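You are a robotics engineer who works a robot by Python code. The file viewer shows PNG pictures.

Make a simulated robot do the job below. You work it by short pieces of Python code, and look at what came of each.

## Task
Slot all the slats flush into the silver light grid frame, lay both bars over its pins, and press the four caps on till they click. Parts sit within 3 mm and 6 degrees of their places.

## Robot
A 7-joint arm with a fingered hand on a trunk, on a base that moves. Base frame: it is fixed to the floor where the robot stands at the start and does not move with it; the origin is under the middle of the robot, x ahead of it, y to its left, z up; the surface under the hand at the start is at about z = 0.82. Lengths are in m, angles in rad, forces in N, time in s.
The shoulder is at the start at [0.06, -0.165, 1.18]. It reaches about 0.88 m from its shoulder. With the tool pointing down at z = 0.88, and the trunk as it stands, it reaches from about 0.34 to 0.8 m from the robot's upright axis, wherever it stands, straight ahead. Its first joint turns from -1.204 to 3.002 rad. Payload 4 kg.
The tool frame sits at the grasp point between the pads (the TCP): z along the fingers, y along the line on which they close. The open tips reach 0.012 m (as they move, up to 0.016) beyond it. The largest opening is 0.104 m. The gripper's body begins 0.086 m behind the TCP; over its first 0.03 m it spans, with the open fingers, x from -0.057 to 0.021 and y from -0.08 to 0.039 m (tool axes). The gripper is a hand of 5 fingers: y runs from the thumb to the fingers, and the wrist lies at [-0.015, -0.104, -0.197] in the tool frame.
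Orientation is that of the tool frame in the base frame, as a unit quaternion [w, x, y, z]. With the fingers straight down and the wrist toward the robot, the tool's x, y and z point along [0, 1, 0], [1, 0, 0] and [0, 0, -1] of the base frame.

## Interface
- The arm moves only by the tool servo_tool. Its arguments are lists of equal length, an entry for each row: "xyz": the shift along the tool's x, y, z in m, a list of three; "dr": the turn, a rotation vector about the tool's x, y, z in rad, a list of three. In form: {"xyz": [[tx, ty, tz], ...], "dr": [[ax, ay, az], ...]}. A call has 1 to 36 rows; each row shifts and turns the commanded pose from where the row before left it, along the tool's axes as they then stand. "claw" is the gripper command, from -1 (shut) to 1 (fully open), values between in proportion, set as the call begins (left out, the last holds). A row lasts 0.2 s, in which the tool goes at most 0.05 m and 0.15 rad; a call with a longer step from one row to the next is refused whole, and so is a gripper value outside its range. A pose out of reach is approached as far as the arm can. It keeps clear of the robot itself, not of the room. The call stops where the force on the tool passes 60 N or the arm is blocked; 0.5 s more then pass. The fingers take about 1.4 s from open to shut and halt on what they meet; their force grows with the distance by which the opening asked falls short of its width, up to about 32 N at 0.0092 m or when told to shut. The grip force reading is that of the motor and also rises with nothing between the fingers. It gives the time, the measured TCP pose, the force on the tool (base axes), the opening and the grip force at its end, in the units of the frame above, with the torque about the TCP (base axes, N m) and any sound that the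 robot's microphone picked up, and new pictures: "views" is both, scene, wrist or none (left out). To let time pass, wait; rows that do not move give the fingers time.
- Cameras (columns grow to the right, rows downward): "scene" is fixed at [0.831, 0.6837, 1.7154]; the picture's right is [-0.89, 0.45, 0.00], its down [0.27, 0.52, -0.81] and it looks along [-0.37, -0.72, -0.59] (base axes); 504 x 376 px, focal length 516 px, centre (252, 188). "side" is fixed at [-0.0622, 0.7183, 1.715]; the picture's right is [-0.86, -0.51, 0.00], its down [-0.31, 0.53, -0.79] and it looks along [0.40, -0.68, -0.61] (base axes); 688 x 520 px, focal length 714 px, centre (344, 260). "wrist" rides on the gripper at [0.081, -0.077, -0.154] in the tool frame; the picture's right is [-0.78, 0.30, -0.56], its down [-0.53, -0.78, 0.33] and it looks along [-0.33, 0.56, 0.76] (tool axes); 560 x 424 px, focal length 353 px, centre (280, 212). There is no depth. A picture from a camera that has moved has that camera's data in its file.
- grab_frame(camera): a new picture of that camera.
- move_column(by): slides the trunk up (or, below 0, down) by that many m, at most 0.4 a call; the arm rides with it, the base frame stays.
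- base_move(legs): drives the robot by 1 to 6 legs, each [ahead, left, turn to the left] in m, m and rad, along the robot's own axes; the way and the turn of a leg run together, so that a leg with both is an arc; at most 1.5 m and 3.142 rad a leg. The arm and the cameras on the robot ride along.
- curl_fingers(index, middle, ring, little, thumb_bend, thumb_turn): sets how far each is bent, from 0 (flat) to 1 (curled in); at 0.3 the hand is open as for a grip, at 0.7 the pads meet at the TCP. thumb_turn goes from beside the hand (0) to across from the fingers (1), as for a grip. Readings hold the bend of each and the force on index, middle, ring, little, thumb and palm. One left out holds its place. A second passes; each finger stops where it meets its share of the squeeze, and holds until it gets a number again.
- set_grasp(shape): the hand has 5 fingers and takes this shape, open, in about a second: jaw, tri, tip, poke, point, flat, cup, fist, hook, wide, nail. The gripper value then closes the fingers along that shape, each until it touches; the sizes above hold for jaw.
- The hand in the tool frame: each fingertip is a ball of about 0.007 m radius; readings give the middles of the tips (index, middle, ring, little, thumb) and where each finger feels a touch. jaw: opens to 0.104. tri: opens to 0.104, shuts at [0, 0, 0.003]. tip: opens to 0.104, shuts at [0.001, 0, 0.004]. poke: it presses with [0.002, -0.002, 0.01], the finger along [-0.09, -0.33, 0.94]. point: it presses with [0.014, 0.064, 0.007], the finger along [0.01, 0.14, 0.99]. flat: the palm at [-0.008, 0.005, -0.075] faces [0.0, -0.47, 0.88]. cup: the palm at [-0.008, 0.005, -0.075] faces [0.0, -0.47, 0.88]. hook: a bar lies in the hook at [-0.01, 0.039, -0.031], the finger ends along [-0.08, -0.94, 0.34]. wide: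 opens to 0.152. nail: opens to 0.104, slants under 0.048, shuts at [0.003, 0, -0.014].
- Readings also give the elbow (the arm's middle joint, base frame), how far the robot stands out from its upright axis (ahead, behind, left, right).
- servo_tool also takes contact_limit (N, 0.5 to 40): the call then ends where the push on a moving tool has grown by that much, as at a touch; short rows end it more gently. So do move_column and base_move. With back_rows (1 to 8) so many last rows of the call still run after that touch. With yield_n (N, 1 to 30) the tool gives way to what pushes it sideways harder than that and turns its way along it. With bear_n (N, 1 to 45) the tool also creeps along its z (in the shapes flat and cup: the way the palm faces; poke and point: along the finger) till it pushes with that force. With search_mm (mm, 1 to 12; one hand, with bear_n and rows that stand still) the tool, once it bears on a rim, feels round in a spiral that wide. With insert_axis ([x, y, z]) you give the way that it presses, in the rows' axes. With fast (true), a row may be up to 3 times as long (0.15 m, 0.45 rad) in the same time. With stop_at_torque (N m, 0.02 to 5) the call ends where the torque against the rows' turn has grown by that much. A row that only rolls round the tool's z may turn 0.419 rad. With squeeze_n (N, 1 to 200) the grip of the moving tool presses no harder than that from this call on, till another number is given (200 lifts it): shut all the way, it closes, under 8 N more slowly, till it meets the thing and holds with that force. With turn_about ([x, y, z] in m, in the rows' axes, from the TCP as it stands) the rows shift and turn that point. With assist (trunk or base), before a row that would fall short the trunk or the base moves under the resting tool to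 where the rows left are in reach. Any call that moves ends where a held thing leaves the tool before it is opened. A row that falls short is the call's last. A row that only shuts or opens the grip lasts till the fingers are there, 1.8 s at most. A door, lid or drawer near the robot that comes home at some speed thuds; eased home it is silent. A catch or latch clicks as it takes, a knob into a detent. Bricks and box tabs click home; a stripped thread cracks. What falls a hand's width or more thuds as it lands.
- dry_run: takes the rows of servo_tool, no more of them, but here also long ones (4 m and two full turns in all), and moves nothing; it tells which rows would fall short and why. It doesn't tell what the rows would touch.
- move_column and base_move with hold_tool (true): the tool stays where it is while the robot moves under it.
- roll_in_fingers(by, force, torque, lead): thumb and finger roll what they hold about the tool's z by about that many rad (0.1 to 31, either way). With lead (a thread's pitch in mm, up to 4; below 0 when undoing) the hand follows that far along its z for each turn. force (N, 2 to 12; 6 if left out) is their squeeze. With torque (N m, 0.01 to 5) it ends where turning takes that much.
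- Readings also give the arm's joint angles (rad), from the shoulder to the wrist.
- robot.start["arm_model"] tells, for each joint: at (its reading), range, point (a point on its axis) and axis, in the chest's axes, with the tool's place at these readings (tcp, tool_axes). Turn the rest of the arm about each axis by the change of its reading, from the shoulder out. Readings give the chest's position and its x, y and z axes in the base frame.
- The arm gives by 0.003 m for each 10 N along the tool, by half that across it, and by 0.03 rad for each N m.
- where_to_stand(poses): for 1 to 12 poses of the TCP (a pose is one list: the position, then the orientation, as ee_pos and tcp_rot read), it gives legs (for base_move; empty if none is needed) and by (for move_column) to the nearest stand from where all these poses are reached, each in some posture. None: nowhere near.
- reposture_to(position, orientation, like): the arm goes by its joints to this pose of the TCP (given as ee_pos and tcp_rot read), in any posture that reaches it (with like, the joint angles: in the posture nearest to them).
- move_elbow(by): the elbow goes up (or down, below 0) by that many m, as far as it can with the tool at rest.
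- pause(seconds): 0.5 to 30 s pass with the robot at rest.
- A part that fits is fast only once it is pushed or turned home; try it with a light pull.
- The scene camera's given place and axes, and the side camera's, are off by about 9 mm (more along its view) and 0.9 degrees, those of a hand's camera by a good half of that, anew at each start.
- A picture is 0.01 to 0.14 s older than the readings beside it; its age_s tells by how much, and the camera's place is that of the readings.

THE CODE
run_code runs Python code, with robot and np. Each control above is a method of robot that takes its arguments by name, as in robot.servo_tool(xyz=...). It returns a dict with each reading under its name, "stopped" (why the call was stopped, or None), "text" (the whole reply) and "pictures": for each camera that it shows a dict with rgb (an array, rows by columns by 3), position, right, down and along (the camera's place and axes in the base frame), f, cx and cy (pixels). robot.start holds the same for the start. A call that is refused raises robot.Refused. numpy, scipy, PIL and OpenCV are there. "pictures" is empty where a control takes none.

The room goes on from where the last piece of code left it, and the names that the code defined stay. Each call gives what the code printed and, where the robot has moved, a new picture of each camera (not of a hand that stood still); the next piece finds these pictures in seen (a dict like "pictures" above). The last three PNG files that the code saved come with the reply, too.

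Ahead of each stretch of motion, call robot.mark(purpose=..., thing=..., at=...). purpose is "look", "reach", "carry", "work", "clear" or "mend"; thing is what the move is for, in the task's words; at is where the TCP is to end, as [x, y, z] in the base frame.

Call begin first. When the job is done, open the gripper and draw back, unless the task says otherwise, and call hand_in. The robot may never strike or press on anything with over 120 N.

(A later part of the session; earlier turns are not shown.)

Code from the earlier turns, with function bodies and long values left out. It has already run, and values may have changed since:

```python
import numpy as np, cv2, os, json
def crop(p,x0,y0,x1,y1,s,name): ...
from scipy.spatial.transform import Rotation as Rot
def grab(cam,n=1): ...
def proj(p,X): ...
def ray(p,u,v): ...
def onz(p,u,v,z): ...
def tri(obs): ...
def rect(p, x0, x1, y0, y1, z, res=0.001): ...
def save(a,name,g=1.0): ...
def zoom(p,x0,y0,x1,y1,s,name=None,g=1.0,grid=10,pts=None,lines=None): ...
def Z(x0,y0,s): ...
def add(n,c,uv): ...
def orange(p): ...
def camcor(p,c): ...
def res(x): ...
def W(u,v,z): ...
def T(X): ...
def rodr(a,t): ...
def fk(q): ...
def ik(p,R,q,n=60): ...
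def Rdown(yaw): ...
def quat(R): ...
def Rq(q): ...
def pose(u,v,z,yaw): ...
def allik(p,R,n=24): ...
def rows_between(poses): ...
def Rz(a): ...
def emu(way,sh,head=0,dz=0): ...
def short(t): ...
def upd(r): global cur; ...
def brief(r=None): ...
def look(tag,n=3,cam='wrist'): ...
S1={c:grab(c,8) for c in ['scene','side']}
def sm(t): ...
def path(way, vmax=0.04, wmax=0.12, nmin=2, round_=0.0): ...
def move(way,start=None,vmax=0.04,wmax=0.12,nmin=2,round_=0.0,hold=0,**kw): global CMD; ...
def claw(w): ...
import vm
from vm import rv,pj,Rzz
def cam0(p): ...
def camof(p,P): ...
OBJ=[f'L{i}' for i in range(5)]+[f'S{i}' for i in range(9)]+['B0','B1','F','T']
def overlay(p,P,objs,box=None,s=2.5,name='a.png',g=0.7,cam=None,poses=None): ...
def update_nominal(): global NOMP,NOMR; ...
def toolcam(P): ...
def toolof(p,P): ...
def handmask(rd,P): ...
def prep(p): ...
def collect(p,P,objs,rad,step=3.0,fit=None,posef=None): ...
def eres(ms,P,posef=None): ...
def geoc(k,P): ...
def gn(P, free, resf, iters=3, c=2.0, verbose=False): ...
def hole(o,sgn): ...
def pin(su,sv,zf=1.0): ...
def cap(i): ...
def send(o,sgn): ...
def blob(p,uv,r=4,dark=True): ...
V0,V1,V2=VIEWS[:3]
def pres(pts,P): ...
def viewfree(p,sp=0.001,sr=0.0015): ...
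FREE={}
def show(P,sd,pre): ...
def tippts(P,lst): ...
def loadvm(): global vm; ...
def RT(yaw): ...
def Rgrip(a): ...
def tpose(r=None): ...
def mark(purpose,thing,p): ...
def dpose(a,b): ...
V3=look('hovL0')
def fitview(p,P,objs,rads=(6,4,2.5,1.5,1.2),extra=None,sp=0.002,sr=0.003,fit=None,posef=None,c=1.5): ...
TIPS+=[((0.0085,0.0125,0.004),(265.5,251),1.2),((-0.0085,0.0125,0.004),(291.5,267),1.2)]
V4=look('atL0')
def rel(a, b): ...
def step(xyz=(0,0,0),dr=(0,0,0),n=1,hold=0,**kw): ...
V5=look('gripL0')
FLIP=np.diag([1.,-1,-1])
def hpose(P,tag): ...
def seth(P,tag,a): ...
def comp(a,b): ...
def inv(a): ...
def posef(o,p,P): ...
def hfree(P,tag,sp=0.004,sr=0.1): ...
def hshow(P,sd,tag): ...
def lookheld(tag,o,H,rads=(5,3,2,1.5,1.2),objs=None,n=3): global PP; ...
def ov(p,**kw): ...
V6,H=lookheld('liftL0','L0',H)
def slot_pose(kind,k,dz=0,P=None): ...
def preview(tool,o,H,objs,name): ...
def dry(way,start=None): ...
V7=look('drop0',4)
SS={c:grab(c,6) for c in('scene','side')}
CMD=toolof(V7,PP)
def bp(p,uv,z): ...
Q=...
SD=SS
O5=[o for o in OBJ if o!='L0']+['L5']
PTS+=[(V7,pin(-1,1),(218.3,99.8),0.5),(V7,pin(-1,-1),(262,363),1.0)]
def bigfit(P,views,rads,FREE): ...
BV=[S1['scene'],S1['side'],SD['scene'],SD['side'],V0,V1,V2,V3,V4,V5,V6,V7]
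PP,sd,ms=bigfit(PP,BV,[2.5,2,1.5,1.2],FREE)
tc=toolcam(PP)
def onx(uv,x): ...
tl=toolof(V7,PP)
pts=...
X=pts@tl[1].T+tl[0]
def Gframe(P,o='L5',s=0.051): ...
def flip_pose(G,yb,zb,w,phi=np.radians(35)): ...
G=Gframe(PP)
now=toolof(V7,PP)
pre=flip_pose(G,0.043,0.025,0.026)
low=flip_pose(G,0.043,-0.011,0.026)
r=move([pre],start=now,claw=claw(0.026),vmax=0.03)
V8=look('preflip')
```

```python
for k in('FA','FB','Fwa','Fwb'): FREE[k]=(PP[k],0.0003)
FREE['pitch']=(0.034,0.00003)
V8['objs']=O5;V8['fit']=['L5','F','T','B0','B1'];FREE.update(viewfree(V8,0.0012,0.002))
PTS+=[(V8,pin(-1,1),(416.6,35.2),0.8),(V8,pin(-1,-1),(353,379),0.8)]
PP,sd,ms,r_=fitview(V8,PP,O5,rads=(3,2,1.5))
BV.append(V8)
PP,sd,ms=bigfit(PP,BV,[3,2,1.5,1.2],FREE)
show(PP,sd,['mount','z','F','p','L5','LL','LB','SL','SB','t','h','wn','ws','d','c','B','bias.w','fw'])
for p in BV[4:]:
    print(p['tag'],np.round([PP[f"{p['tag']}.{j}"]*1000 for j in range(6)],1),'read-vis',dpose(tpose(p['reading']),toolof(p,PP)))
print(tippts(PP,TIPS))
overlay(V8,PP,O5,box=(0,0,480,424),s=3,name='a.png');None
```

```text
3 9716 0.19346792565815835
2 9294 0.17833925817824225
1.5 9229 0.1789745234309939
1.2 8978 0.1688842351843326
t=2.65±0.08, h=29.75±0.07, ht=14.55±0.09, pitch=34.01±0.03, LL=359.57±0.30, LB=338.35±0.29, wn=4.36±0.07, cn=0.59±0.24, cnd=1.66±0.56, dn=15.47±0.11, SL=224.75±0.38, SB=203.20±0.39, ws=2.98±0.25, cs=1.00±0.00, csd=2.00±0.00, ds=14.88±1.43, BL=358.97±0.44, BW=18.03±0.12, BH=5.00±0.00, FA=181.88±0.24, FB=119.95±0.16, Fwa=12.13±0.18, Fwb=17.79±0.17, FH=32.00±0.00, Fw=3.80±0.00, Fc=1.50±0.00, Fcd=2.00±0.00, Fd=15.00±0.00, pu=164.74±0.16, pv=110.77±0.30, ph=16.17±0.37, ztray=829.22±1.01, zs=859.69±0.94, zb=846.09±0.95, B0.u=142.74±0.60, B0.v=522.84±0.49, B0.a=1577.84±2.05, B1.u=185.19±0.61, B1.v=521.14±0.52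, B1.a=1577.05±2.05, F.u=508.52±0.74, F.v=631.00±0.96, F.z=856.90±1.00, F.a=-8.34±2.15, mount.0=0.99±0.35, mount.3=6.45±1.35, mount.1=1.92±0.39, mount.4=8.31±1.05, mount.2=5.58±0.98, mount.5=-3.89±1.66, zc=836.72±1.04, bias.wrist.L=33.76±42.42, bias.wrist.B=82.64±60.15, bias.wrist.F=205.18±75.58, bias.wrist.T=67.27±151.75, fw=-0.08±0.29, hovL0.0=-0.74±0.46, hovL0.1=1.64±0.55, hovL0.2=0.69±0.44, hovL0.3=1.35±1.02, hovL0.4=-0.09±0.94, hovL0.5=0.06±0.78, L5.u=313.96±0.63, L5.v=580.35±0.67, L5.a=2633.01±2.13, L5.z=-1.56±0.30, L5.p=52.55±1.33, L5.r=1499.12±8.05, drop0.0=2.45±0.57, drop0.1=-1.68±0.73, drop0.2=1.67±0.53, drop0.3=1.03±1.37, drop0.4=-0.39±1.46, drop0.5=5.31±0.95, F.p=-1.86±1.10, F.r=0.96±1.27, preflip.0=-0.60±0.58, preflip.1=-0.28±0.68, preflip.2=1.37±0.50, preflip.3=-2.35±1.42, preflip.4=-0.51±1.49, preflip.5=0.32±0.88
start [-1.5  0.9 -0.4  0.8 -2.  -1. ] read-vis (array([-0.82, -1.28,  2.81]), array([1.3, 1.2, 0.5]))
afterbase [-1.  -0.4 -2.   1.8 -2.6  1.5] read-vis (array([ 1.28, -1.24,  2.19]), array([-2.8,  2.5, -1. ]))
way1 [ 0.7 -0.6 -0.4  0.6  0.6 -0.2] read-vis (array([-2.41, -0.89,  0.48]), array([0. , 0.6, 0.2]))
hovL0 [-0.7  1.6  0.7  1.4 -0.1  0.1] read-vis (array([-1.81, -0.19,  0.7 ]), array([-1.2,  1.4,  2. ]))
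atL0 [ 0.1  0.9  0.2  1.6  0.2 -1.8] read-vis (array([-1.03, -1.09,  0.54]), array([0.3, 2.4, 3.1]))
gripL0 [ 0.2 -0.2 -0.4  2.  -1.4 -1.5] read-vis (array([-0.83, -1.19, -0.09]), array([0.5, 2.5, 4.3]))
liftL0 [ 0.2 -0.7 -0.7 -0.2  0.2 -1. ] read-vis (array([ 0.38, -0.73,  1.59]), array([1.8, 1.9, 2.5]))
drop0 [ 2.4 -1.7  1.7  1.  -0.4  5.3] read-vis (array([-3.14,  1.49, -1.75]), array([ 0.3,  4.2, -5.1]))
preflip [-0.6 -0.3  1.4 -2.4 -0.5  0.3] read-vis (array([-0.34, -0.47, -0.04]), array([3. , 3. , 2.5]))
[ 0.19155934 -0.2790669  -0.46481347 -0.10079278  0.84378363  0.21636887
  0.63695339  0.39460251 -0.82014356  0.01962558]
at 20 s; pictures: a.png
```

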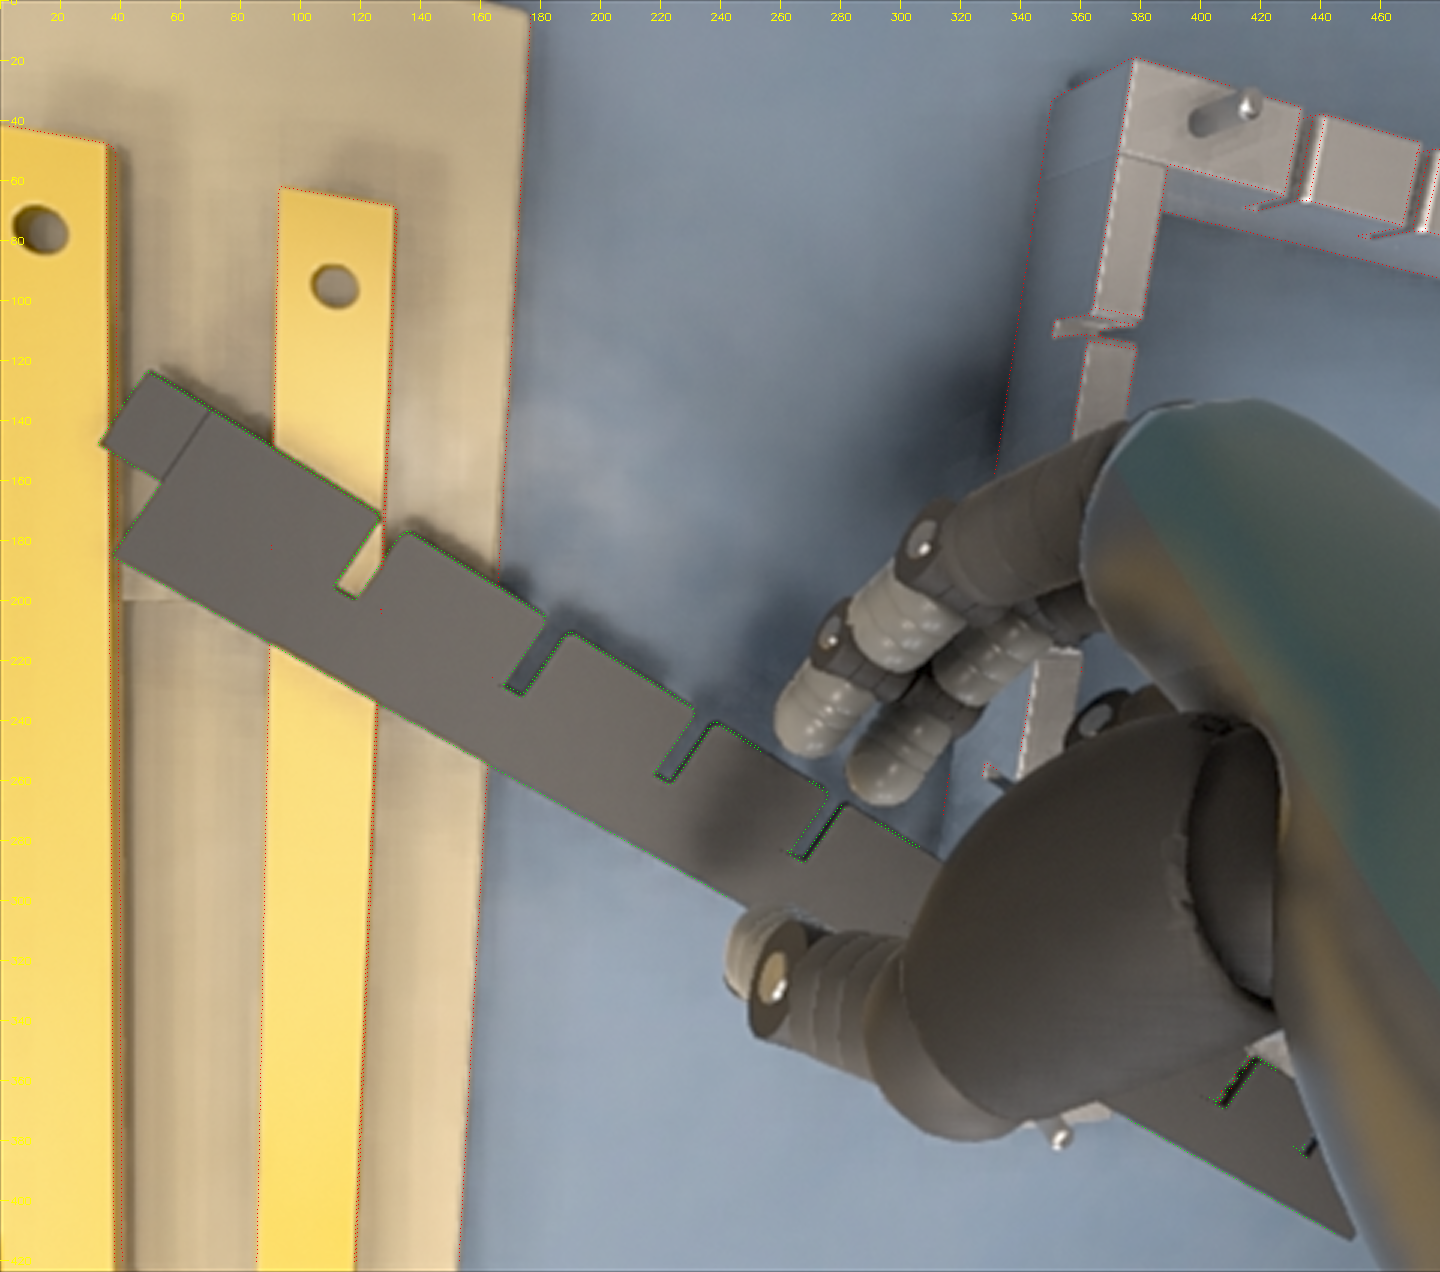

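```python
G=Gframe(PP);now=toolof(V8,PP);print(dpose(now,flip_pose(G,0.043,0.025,0.026)))
r=move([flip_pose(G,0.042,-0.0115,0.026),flip_pose(G,0.022,-0.0115,0.026)],start=now,vmax=0.006,contact_limit=2.5)
print(r['finger forces'])
V9=look('under');PP,sd,ms,r_=fitview(V9,PP,O5,fit=['F','T','B0','B1','L5'],rads=(4,2.5,1.5,1.2));print('vis-cmd',dpose(toolof(V9,PP),CMD))
overlay(V9,PP,O5,box=(0,0,480,424),s=3,name='a.png');None
```

```text
(array([ 0.94, -1.09,  0.89]), array([-5.9, -0.3, -9. ]))
t 23.2 uvz [0.2588 0.5864 0.8564] yaw -31.02 F [-0.1, -0.5, 0.1] Tq [-0.03, -0.05, 0.0] w 0.0253 gf 0.0 stop None {}
[0.1, 0.0, 0.0, 0.0, 0.0, 0.0]
vis-cmd (array([ 1.08,  1.14, -0.45]), array([ 3.6, -0.4, -1.1]))
at 23 s; pictures: scene, wrist, side, a.png
```

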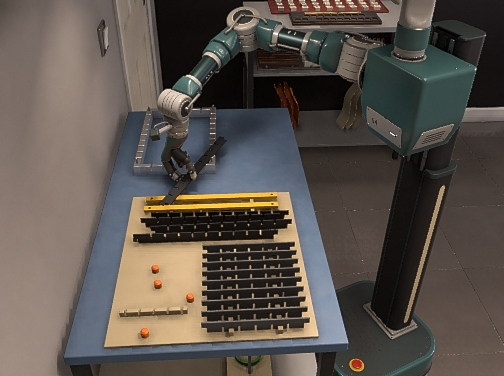

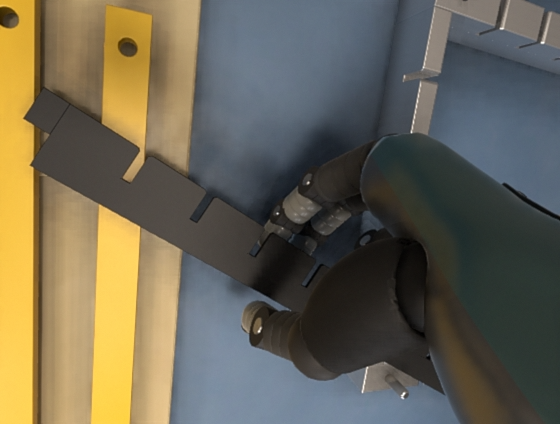

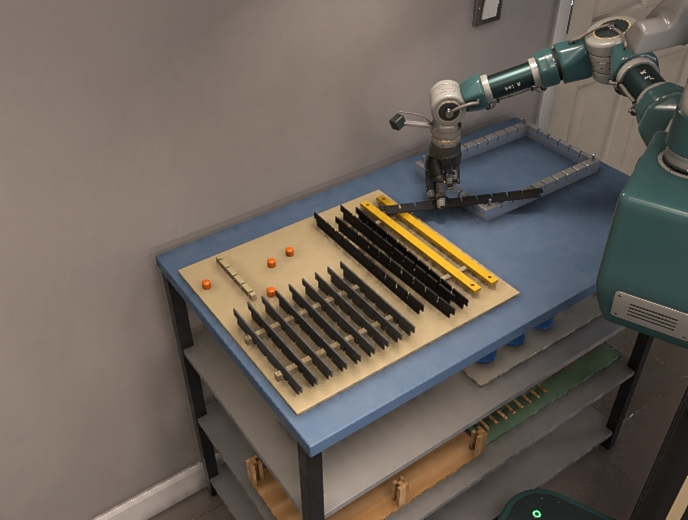

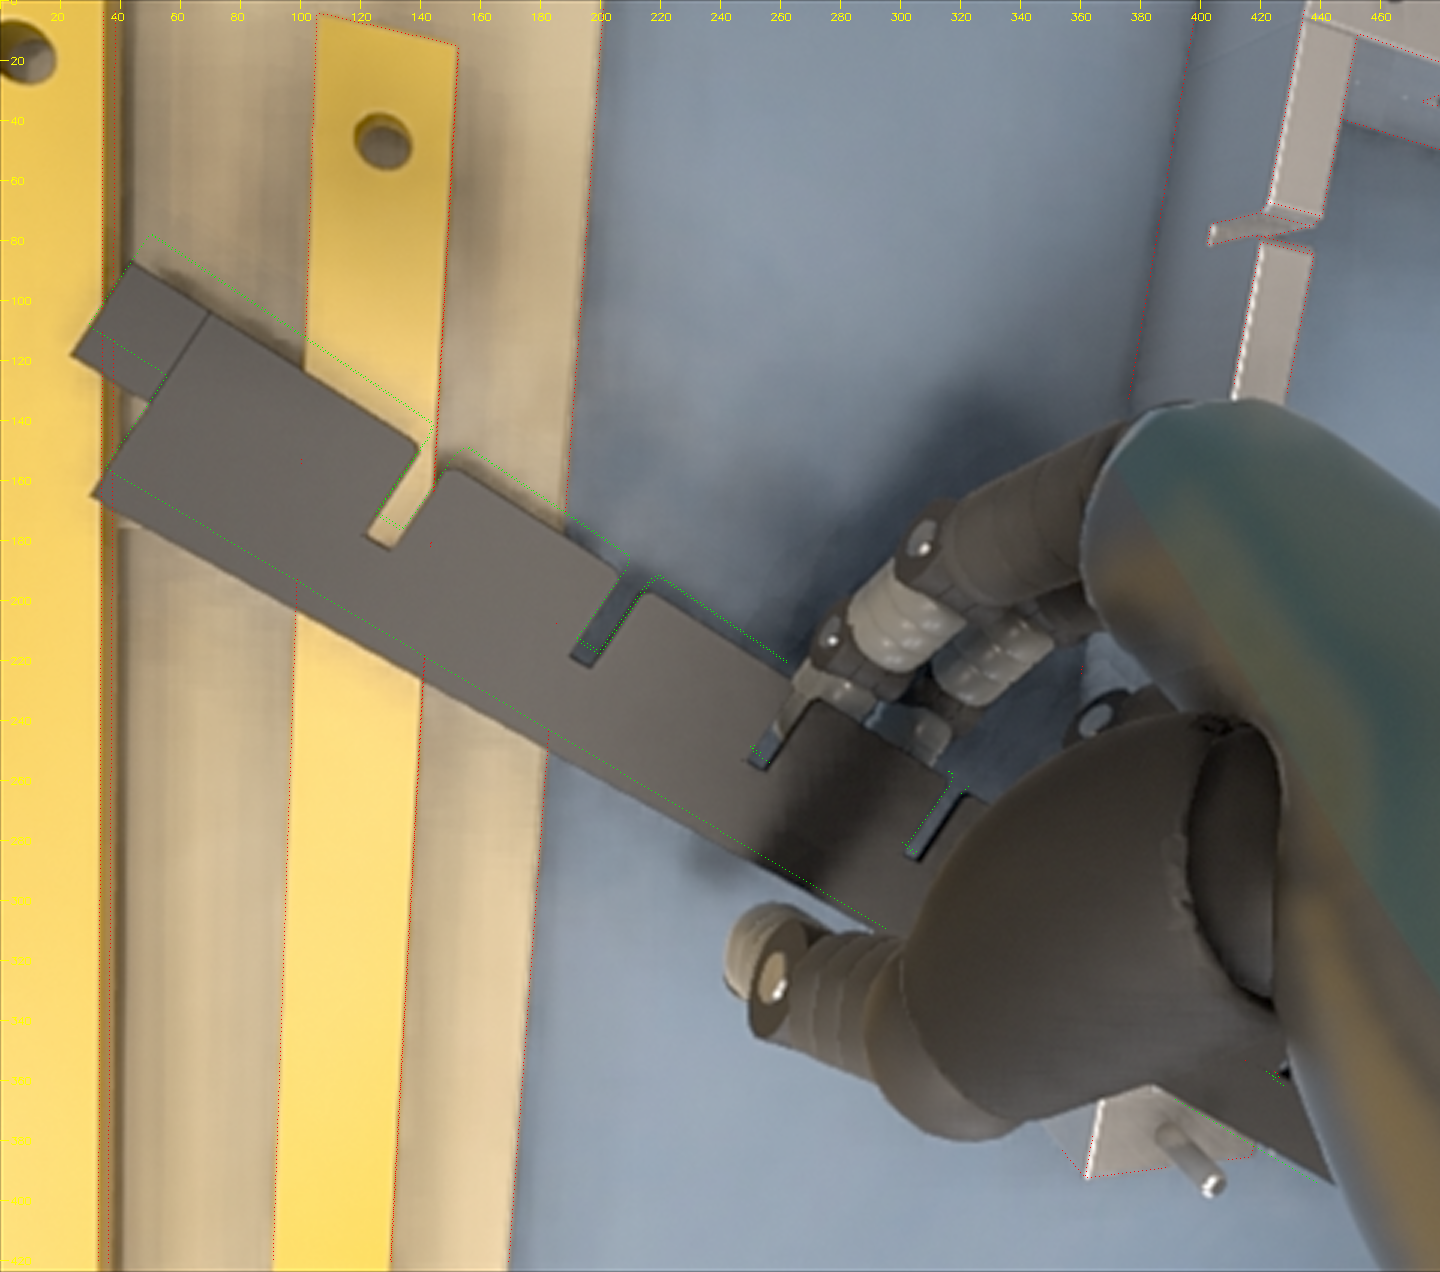

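```python
def ofree(P,o,sp=0.005,sa=0.05,keys='uvzapr'): return {f'{o}.{k}':(P.get(f'{o}.{k}',0),sp if k in 'uvz' else sa) for k in keys}
def copyobj(P,a,b):
    for k in 'uvzapr': P[f'{b}.{k}']=P.get(f'{a}.{k}',0)
    P['_zof'][b]=P['_zof'][a]
copyobj(PP,'L5','L6');O6=[o for o in OBJ if o!='L0']+['L6']
PP['L6.u']-=0.001;PP['L6.v']-=0.0017;PP['L6.a']+=0.012
PP,sd,ms,r_=fitview(V9,PP,O6,fit=['F','T','B0','B1','L6'],rads=(6,4,2.5,1.5,1.2),extra=ofree(PP,'L6'));show(PP,sd,['L6','under'])
def tips_in(o,p,rd=None):
    a=comp(inv(vm.opose(o,PP)),toolof(p,PP));return np.round((np.array((rd or p['reading'])['fingertips'])[[0,1,4]]@a[1].T+a[0])*1000,1)
print('tips in slat frame (s,normal,height)\n',tips_in('L6',V9))
overlay(V9,PP,O6,box=(0,60,480,424),s=3,name='a.png');None
```

```text
under.0=0.23±0.20, under.1=0.04±0.24, under.2=1.97±0.12, under.3=-1.64±1.19, under.4=-0.48±1.03, under.5=-0.40±0.31, L6.u=314.02±0.09, L6.v=580.74±0.37, L6.z=2.19±1.69, L6.a=2659.82±2.10, L6.p=69.44±9.20, L6.r=1532.09±18.40
tips in slat frame (s,normal,height)
 [[ 59.1 -16.   -6.5]
 [ 42.6 -16.5  -6.1]
 [ 53.6   9.8 -38.3]]
at 23 s; pictures: a.png
```

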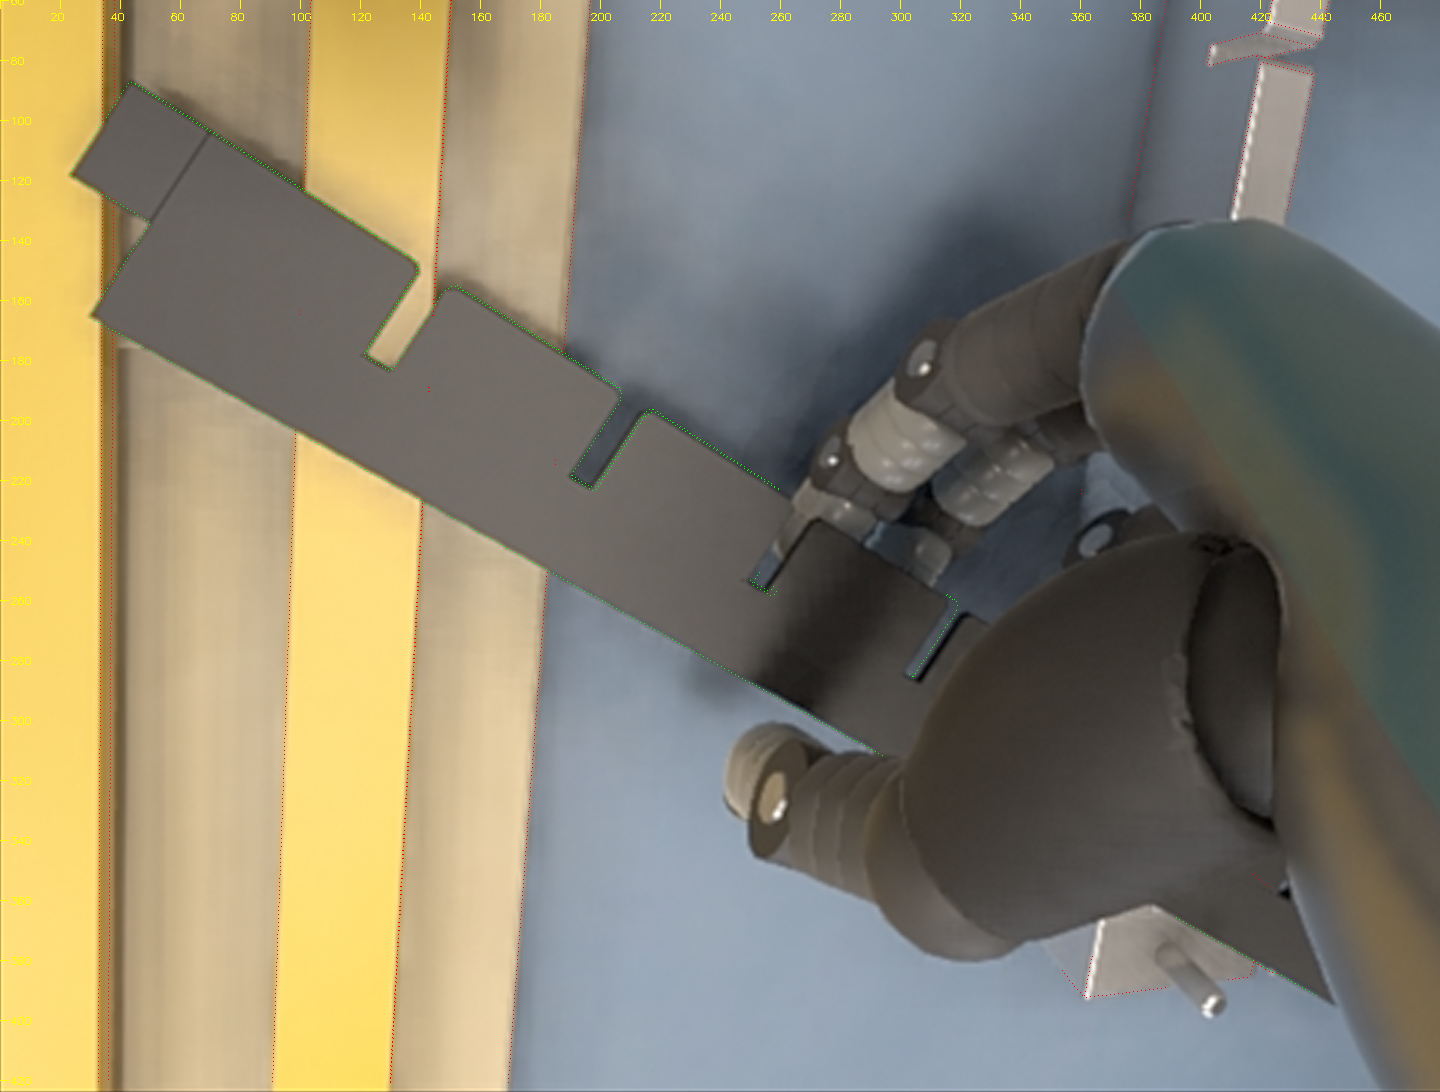

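```python
o,ex,ey,ez=G;now=CMD
r=move([(now[0]-0.003*ey+0.003*ez,now[1]),(now[0]-0.0025*ey+0.0145*ez,now[1])],vmax=0.004)
V10=look('tipped');copyobj(PP,'L6','L7');O7=[o for o in OBJ if o!='L0']+['L7']
PP,sd,ms,r_=fitview(V10,PP,O7,fit=['F','T','B0','B1'],rads=(4,2.5,1.5,1.2))
PP['L7.r']=1.5-0.4;PP['L7.z']=PP['L5.z']+0.012;PP['L7.p']=PP['L5.p'];PP['L7.u']-=0.0013;PP['L7.v']-=0.0023
overlay(V10,PP,O7,box=(0,0,480,424),s=3,name='a.png');None
```

```text
t 24.7 uvz [0.2565 0.5859 0.8706] yaw -31.02 F [-0.7, 0.0, -0.3] Tq [0.01, -0.01, -0.01] w 0.0253 gf 0.0 stop None {}
at 25 s; pictures: scene, wrist, side, a.png
```

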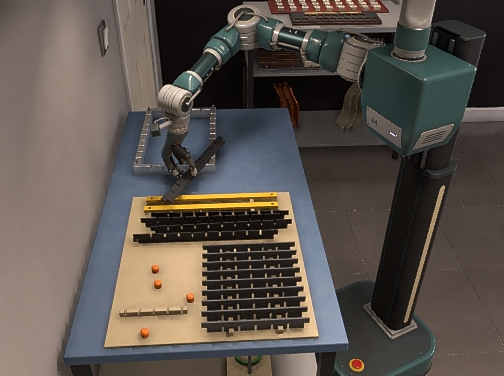

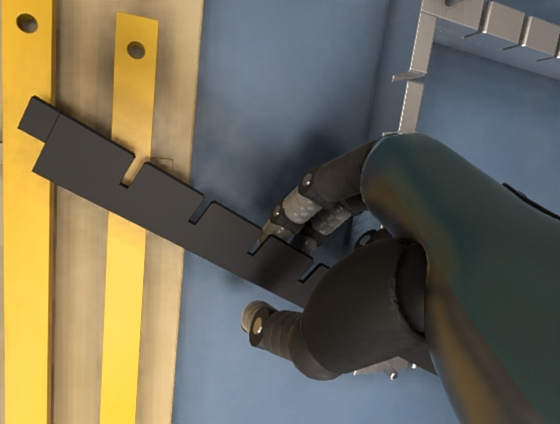

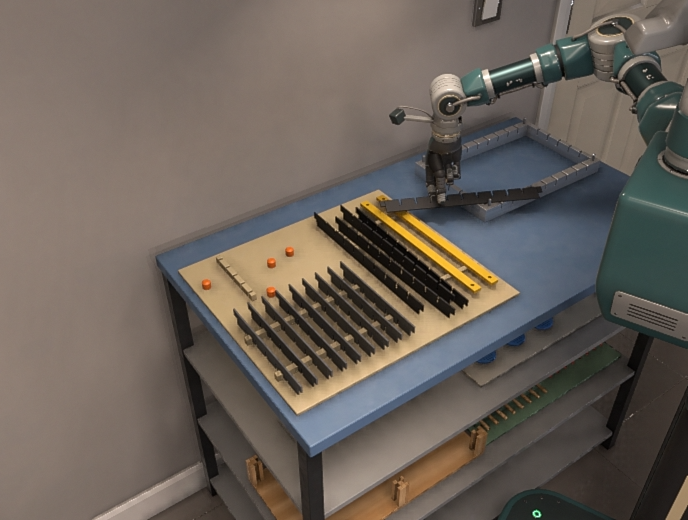

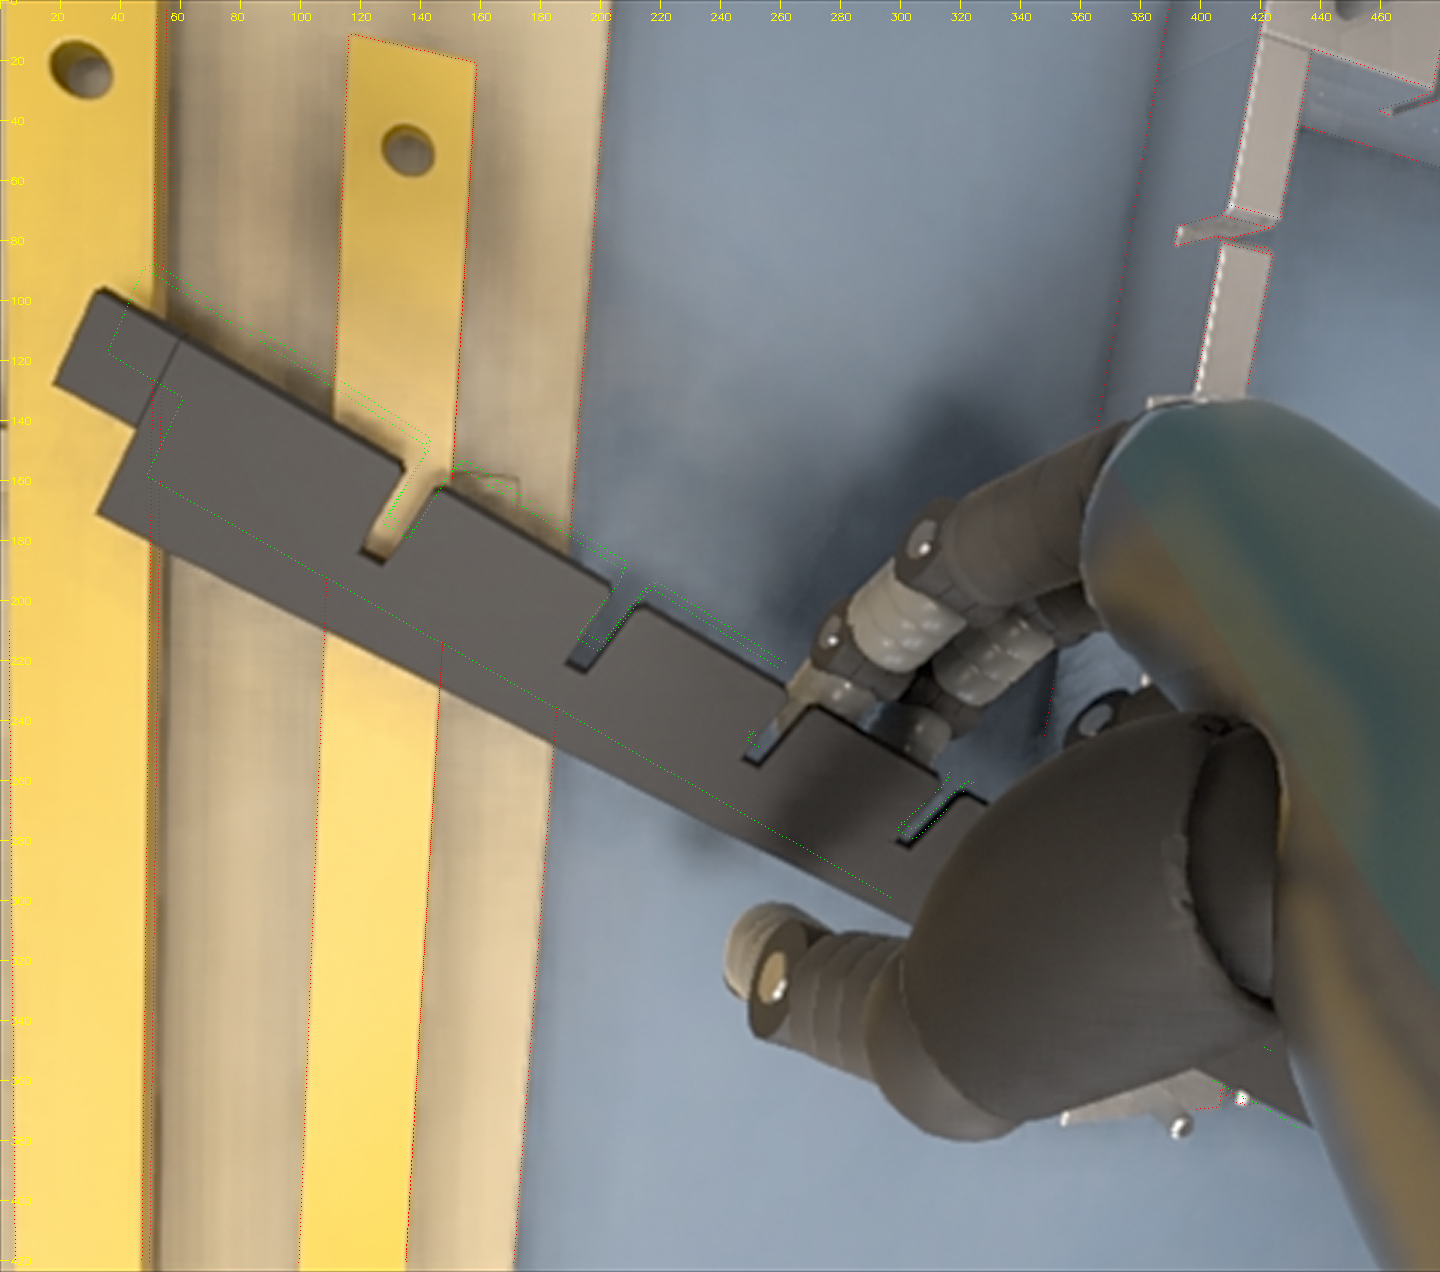

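```python
def lp(o,x): return lambda P:(lambda q:q[0]+q[1]@np.array(x))(vm.opose(o,P))
def statics(tag,n=4):
    out={c:grab(c,n) for c in('scene','side')}
    for c in out: out[c]['cam']=c;out[c]['tag']=c+tag
    return out
def fitobj(P,o,views,objs,fr,rads=(3,2,1.5,1.2),pts=None,step=2.0):
    if pts: P,sd,r=gn(P,fr,lambda P:(lambda a:(a,len(a)))(pres(pts,P)),3,c=5)
    for rad in rads:
        ms=sum([collect(p,P,objs,rad if p['cam']=='wrist' else min(rad,1.5),fit=[o],step=step,posef=posef) for p in views],[])
        P,sd,r=gn(P,fr,lambda P:(lambda a:(a,len(a)))(eres(ms,P,posef)*0.5),1,c=1.5*max(1,rad/2))
    return P,sd,ms,r
SS=statics('tip')
pts=[(V10,lp('L7',x),uv,1) for x,uv in[((0.18,.0015,0),(34,97)),((0.18,.0015,-0.0147),(17.5,127.5)),((0.169,.0015,-0.03),(32,171)),((0.136,.0015,-.0155),(124,186)),((0.102,.0015,-.0155),(192,222.5)),((0.068,.0015,-.0155),(250,254.5)),((0.034,.0015,-.0155),(301,281.5))]]
PP,sd,ms,r_=fitobj(PP,'L7',[V10,SS['side'],SS['scene']],O7,ofree(PP,'L7',0.006,0.3),pts=pts);show(PP,sd,['L7'])
print(tips_in('L7',V10))
a=rel(toolof(V10,PP),vm.opose('L7',PP));print(np.round(a[0]*1000,1),np.round(Rot.from_matrix(a[1]@FLIP).as_euler('xyz'),3))
p_,R_=vm.opose('L7',PP);print('B edge z at s=.17,.05,-.03,-.1',[round((p_+R_@[s,-.0015,-0.03])[2],4) for s in(.169,.05,-.03,-.1)])
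overlay(V10,PP,O7,box=(0,60,480,424),s=3,name='a.png');overlay(SS['side'],PP,O7,box=(360,150,560,240),s=7,name='b.png');None
```

```text
L7.u=311.69±0.04, L7.v=578.08±0.05, L7.z=9.25±0.13, L7.a=2685.67±0.37, L7.p=-0.89±1.01, L7.r=1203.36±3.12
[[ 58.2 -10.8  -8.6]
 [ 41.7 -10.2  -8.5]
 [ 55.2  24.3 -30.4]]
[-50.5  19.8  -8. ] [ 0.592  0.011 -0.072]
B edge z at s=.17,.05,-.03,-.1 [np.float64(0.8569), np.float64(0.8568), np.float64(0.8567), np.float64(0.8567)]
at 25 s; pictures: a.png, b.png
```

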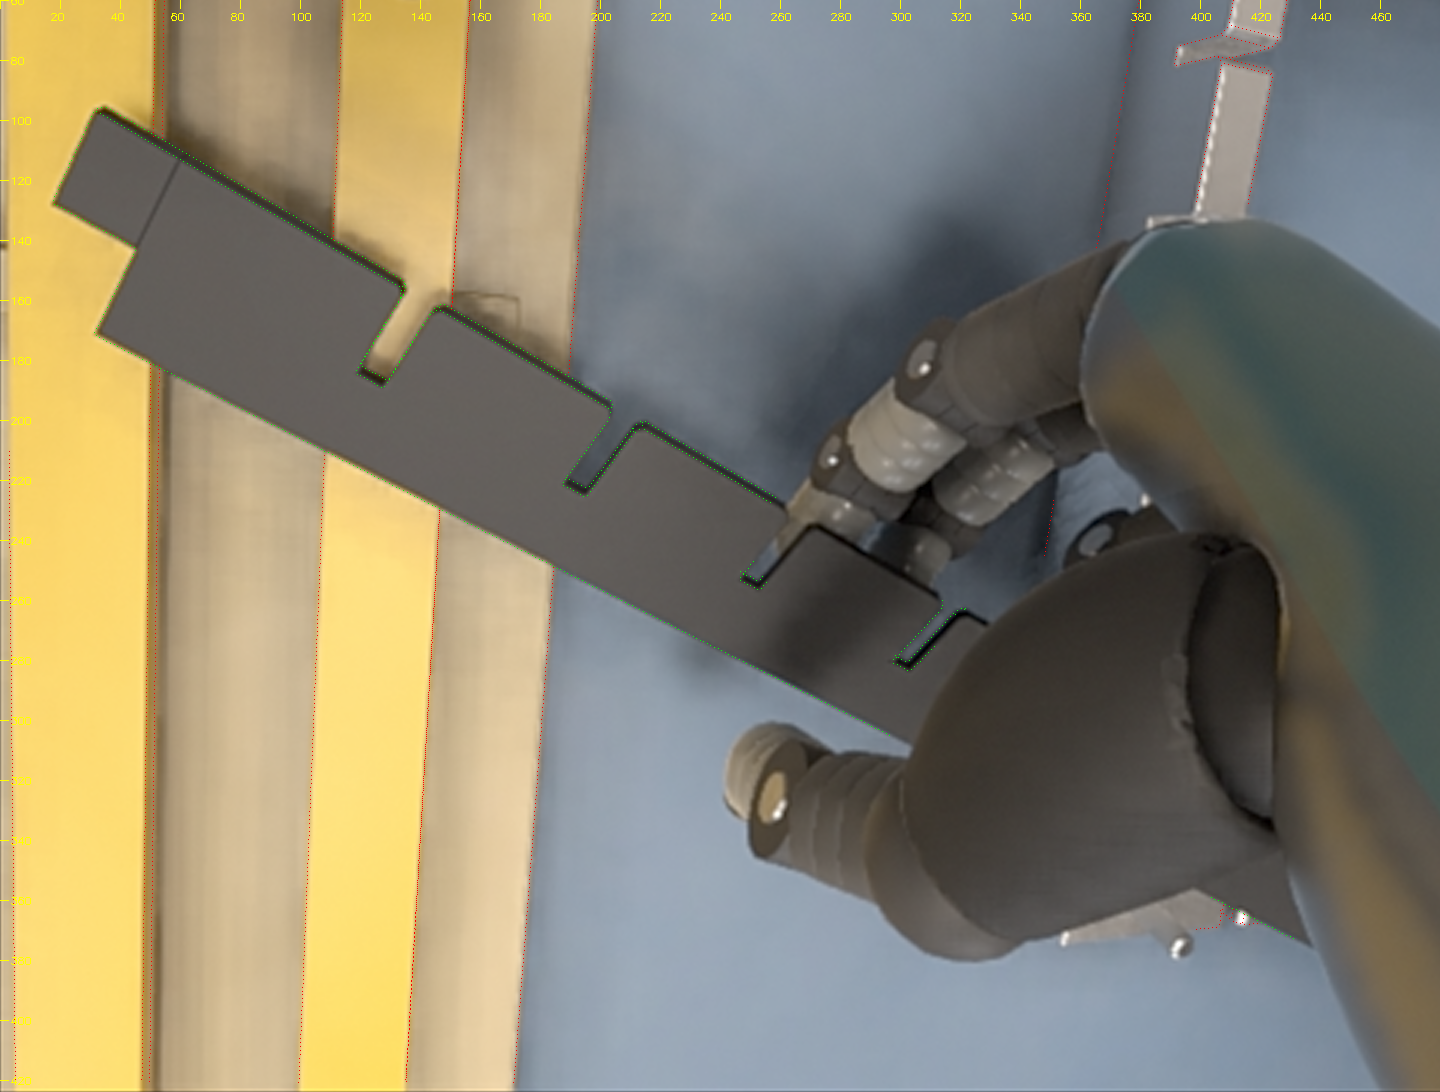

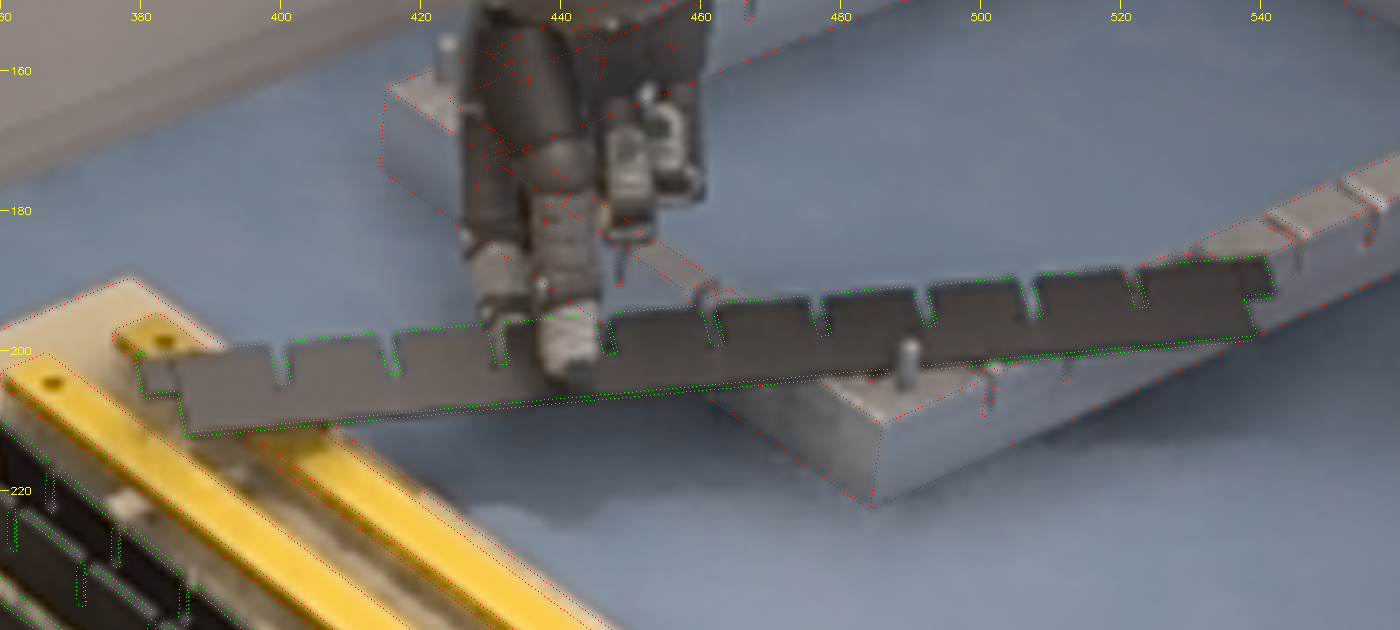

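```python
fb=CMD[0]+CMD[1]@[0,0.02,0.004];Rn=Rzz(0.04)@CMD[1]
r=move([(fb-Rn@[0,0.02,0.004]+0.002*ey+[0,0,0.0045],Rn)],vmax=0.003,claw=claw(0.016))
V11=look('tipped2');copyobj(PP,'L7','L8');O8=[o for o in OBJ if o!='L0']+['L8'];SS=statics('tip2')
PP,sd,ms,r_=fitview(V11,PP,O8,fit=['F','T','B0','B1'],rads=(4,2.5,1.5,1.2))
PP['L8.r']=0.92;PP['L8.z']+=0.0072;PP['L8.u']-=0.001;PP['L8.v']-=0.002
PP,sd,ms,r_=fitobj(PP,'L8',[V11,SS['side'],SS['scene']],O8,ofree(PP,'L8',0.006,0.3),rads=(8,6,4,3,2,1.5,1.2));show(PP,sd,['L8'])
print(tips_in('L8',V11))
overlay(V11,PP,O8,box=(0,60,480,424),s=3,name='a.png');None
```

```text
t 26.0 uvz [0.2574 0.5842 0.8763] yaw -28.58 F [0.3, -0.4, -0.6] Tq [0.01, 0.01, -0.01] w 0.0157 gf 0.1 stop None {}
L8.u=312.84±0.17, L8.v=574.22±0.18, L8.z=13.62±0.32, L8.a=2694.44±0.83, L8.p=32.08±2.82, L8.r=970.51±11.12
[[ 62.7  -3.4  -6.6]
 [ 44.5  -3.5  -7. ]
 [ 54.2  29.1 -18.4]]
at 26 s; pictures: scene, wrist, side, a.png
```

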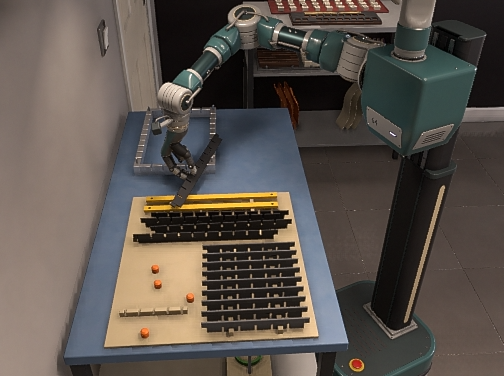

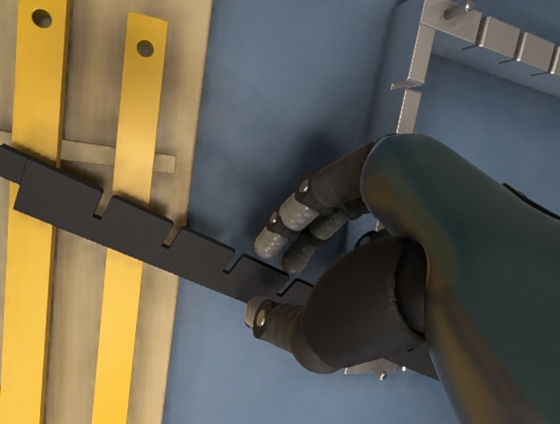

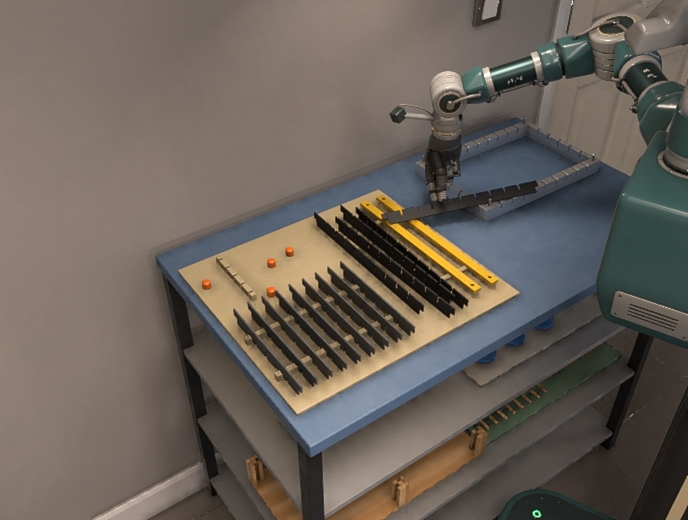

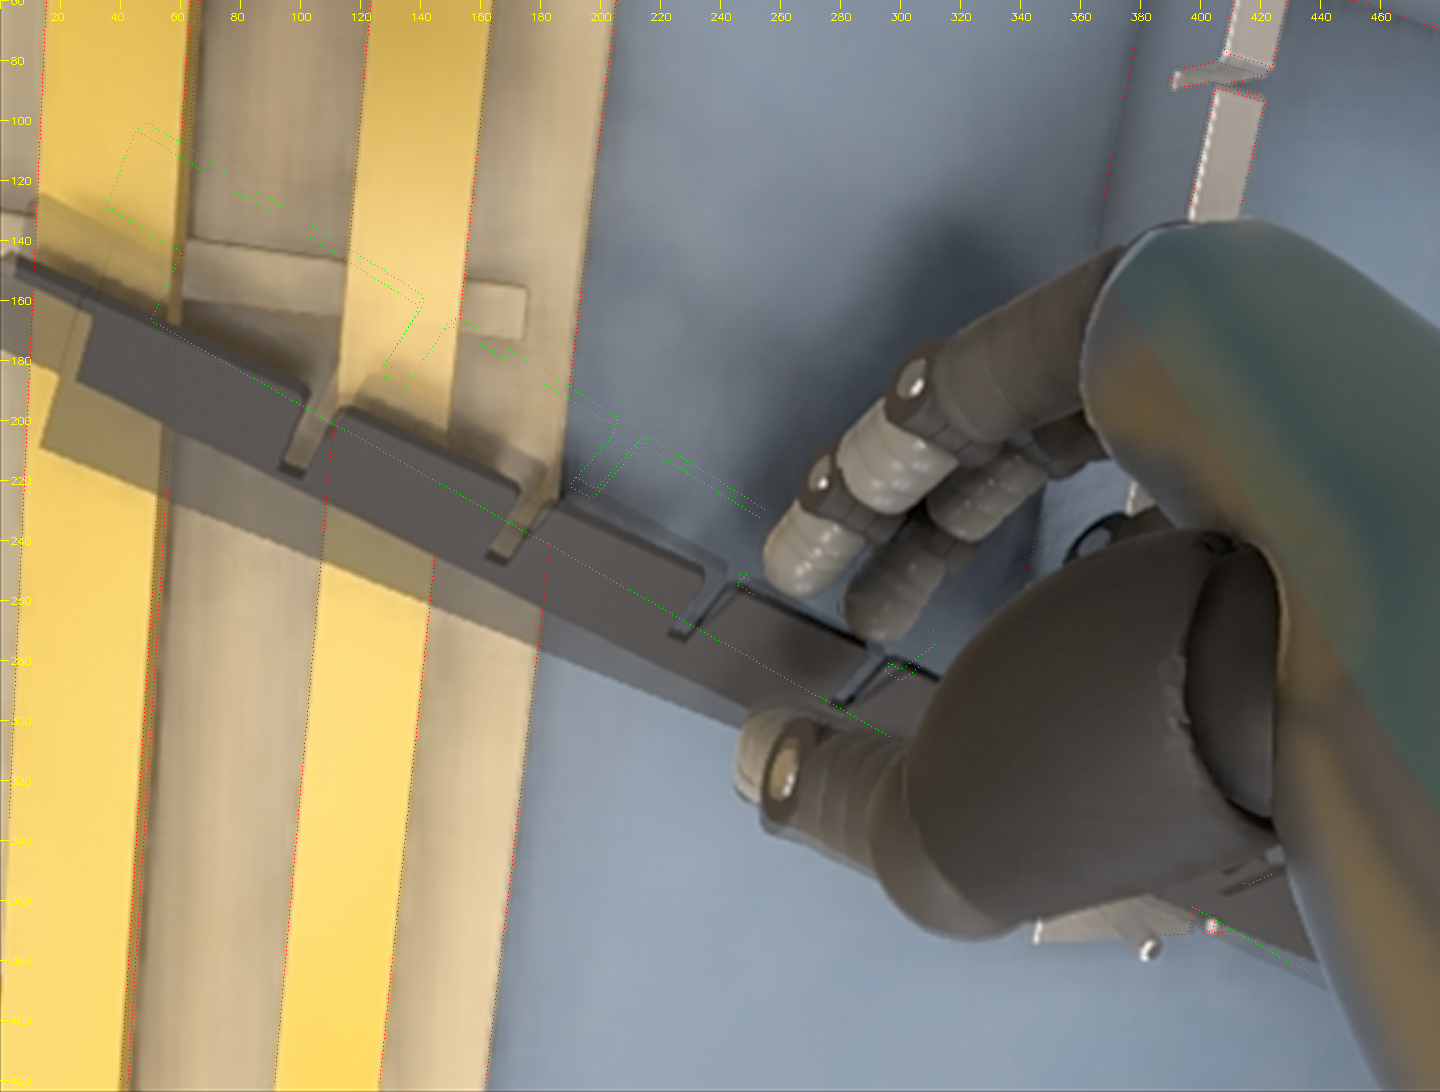

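```python
V12=look('settled');SS=statics('settled')
for j in range(6): PP[f'settled.{j}']=PP[f'tipped2.{j}']
ON=[o for o in OBJ if o!='L0']
overlay(V12,PP,ON,name='a.png');overlay(SS['side'],PP,ON,box=(340,150,560,260),s=6,name='b.png');overlay(SS['scene'],PP,ON,box=(125,110,290,225),s=8,name='c.png');None
```

```text
at 26 s; pictures: a.png, b.png, c.png
```

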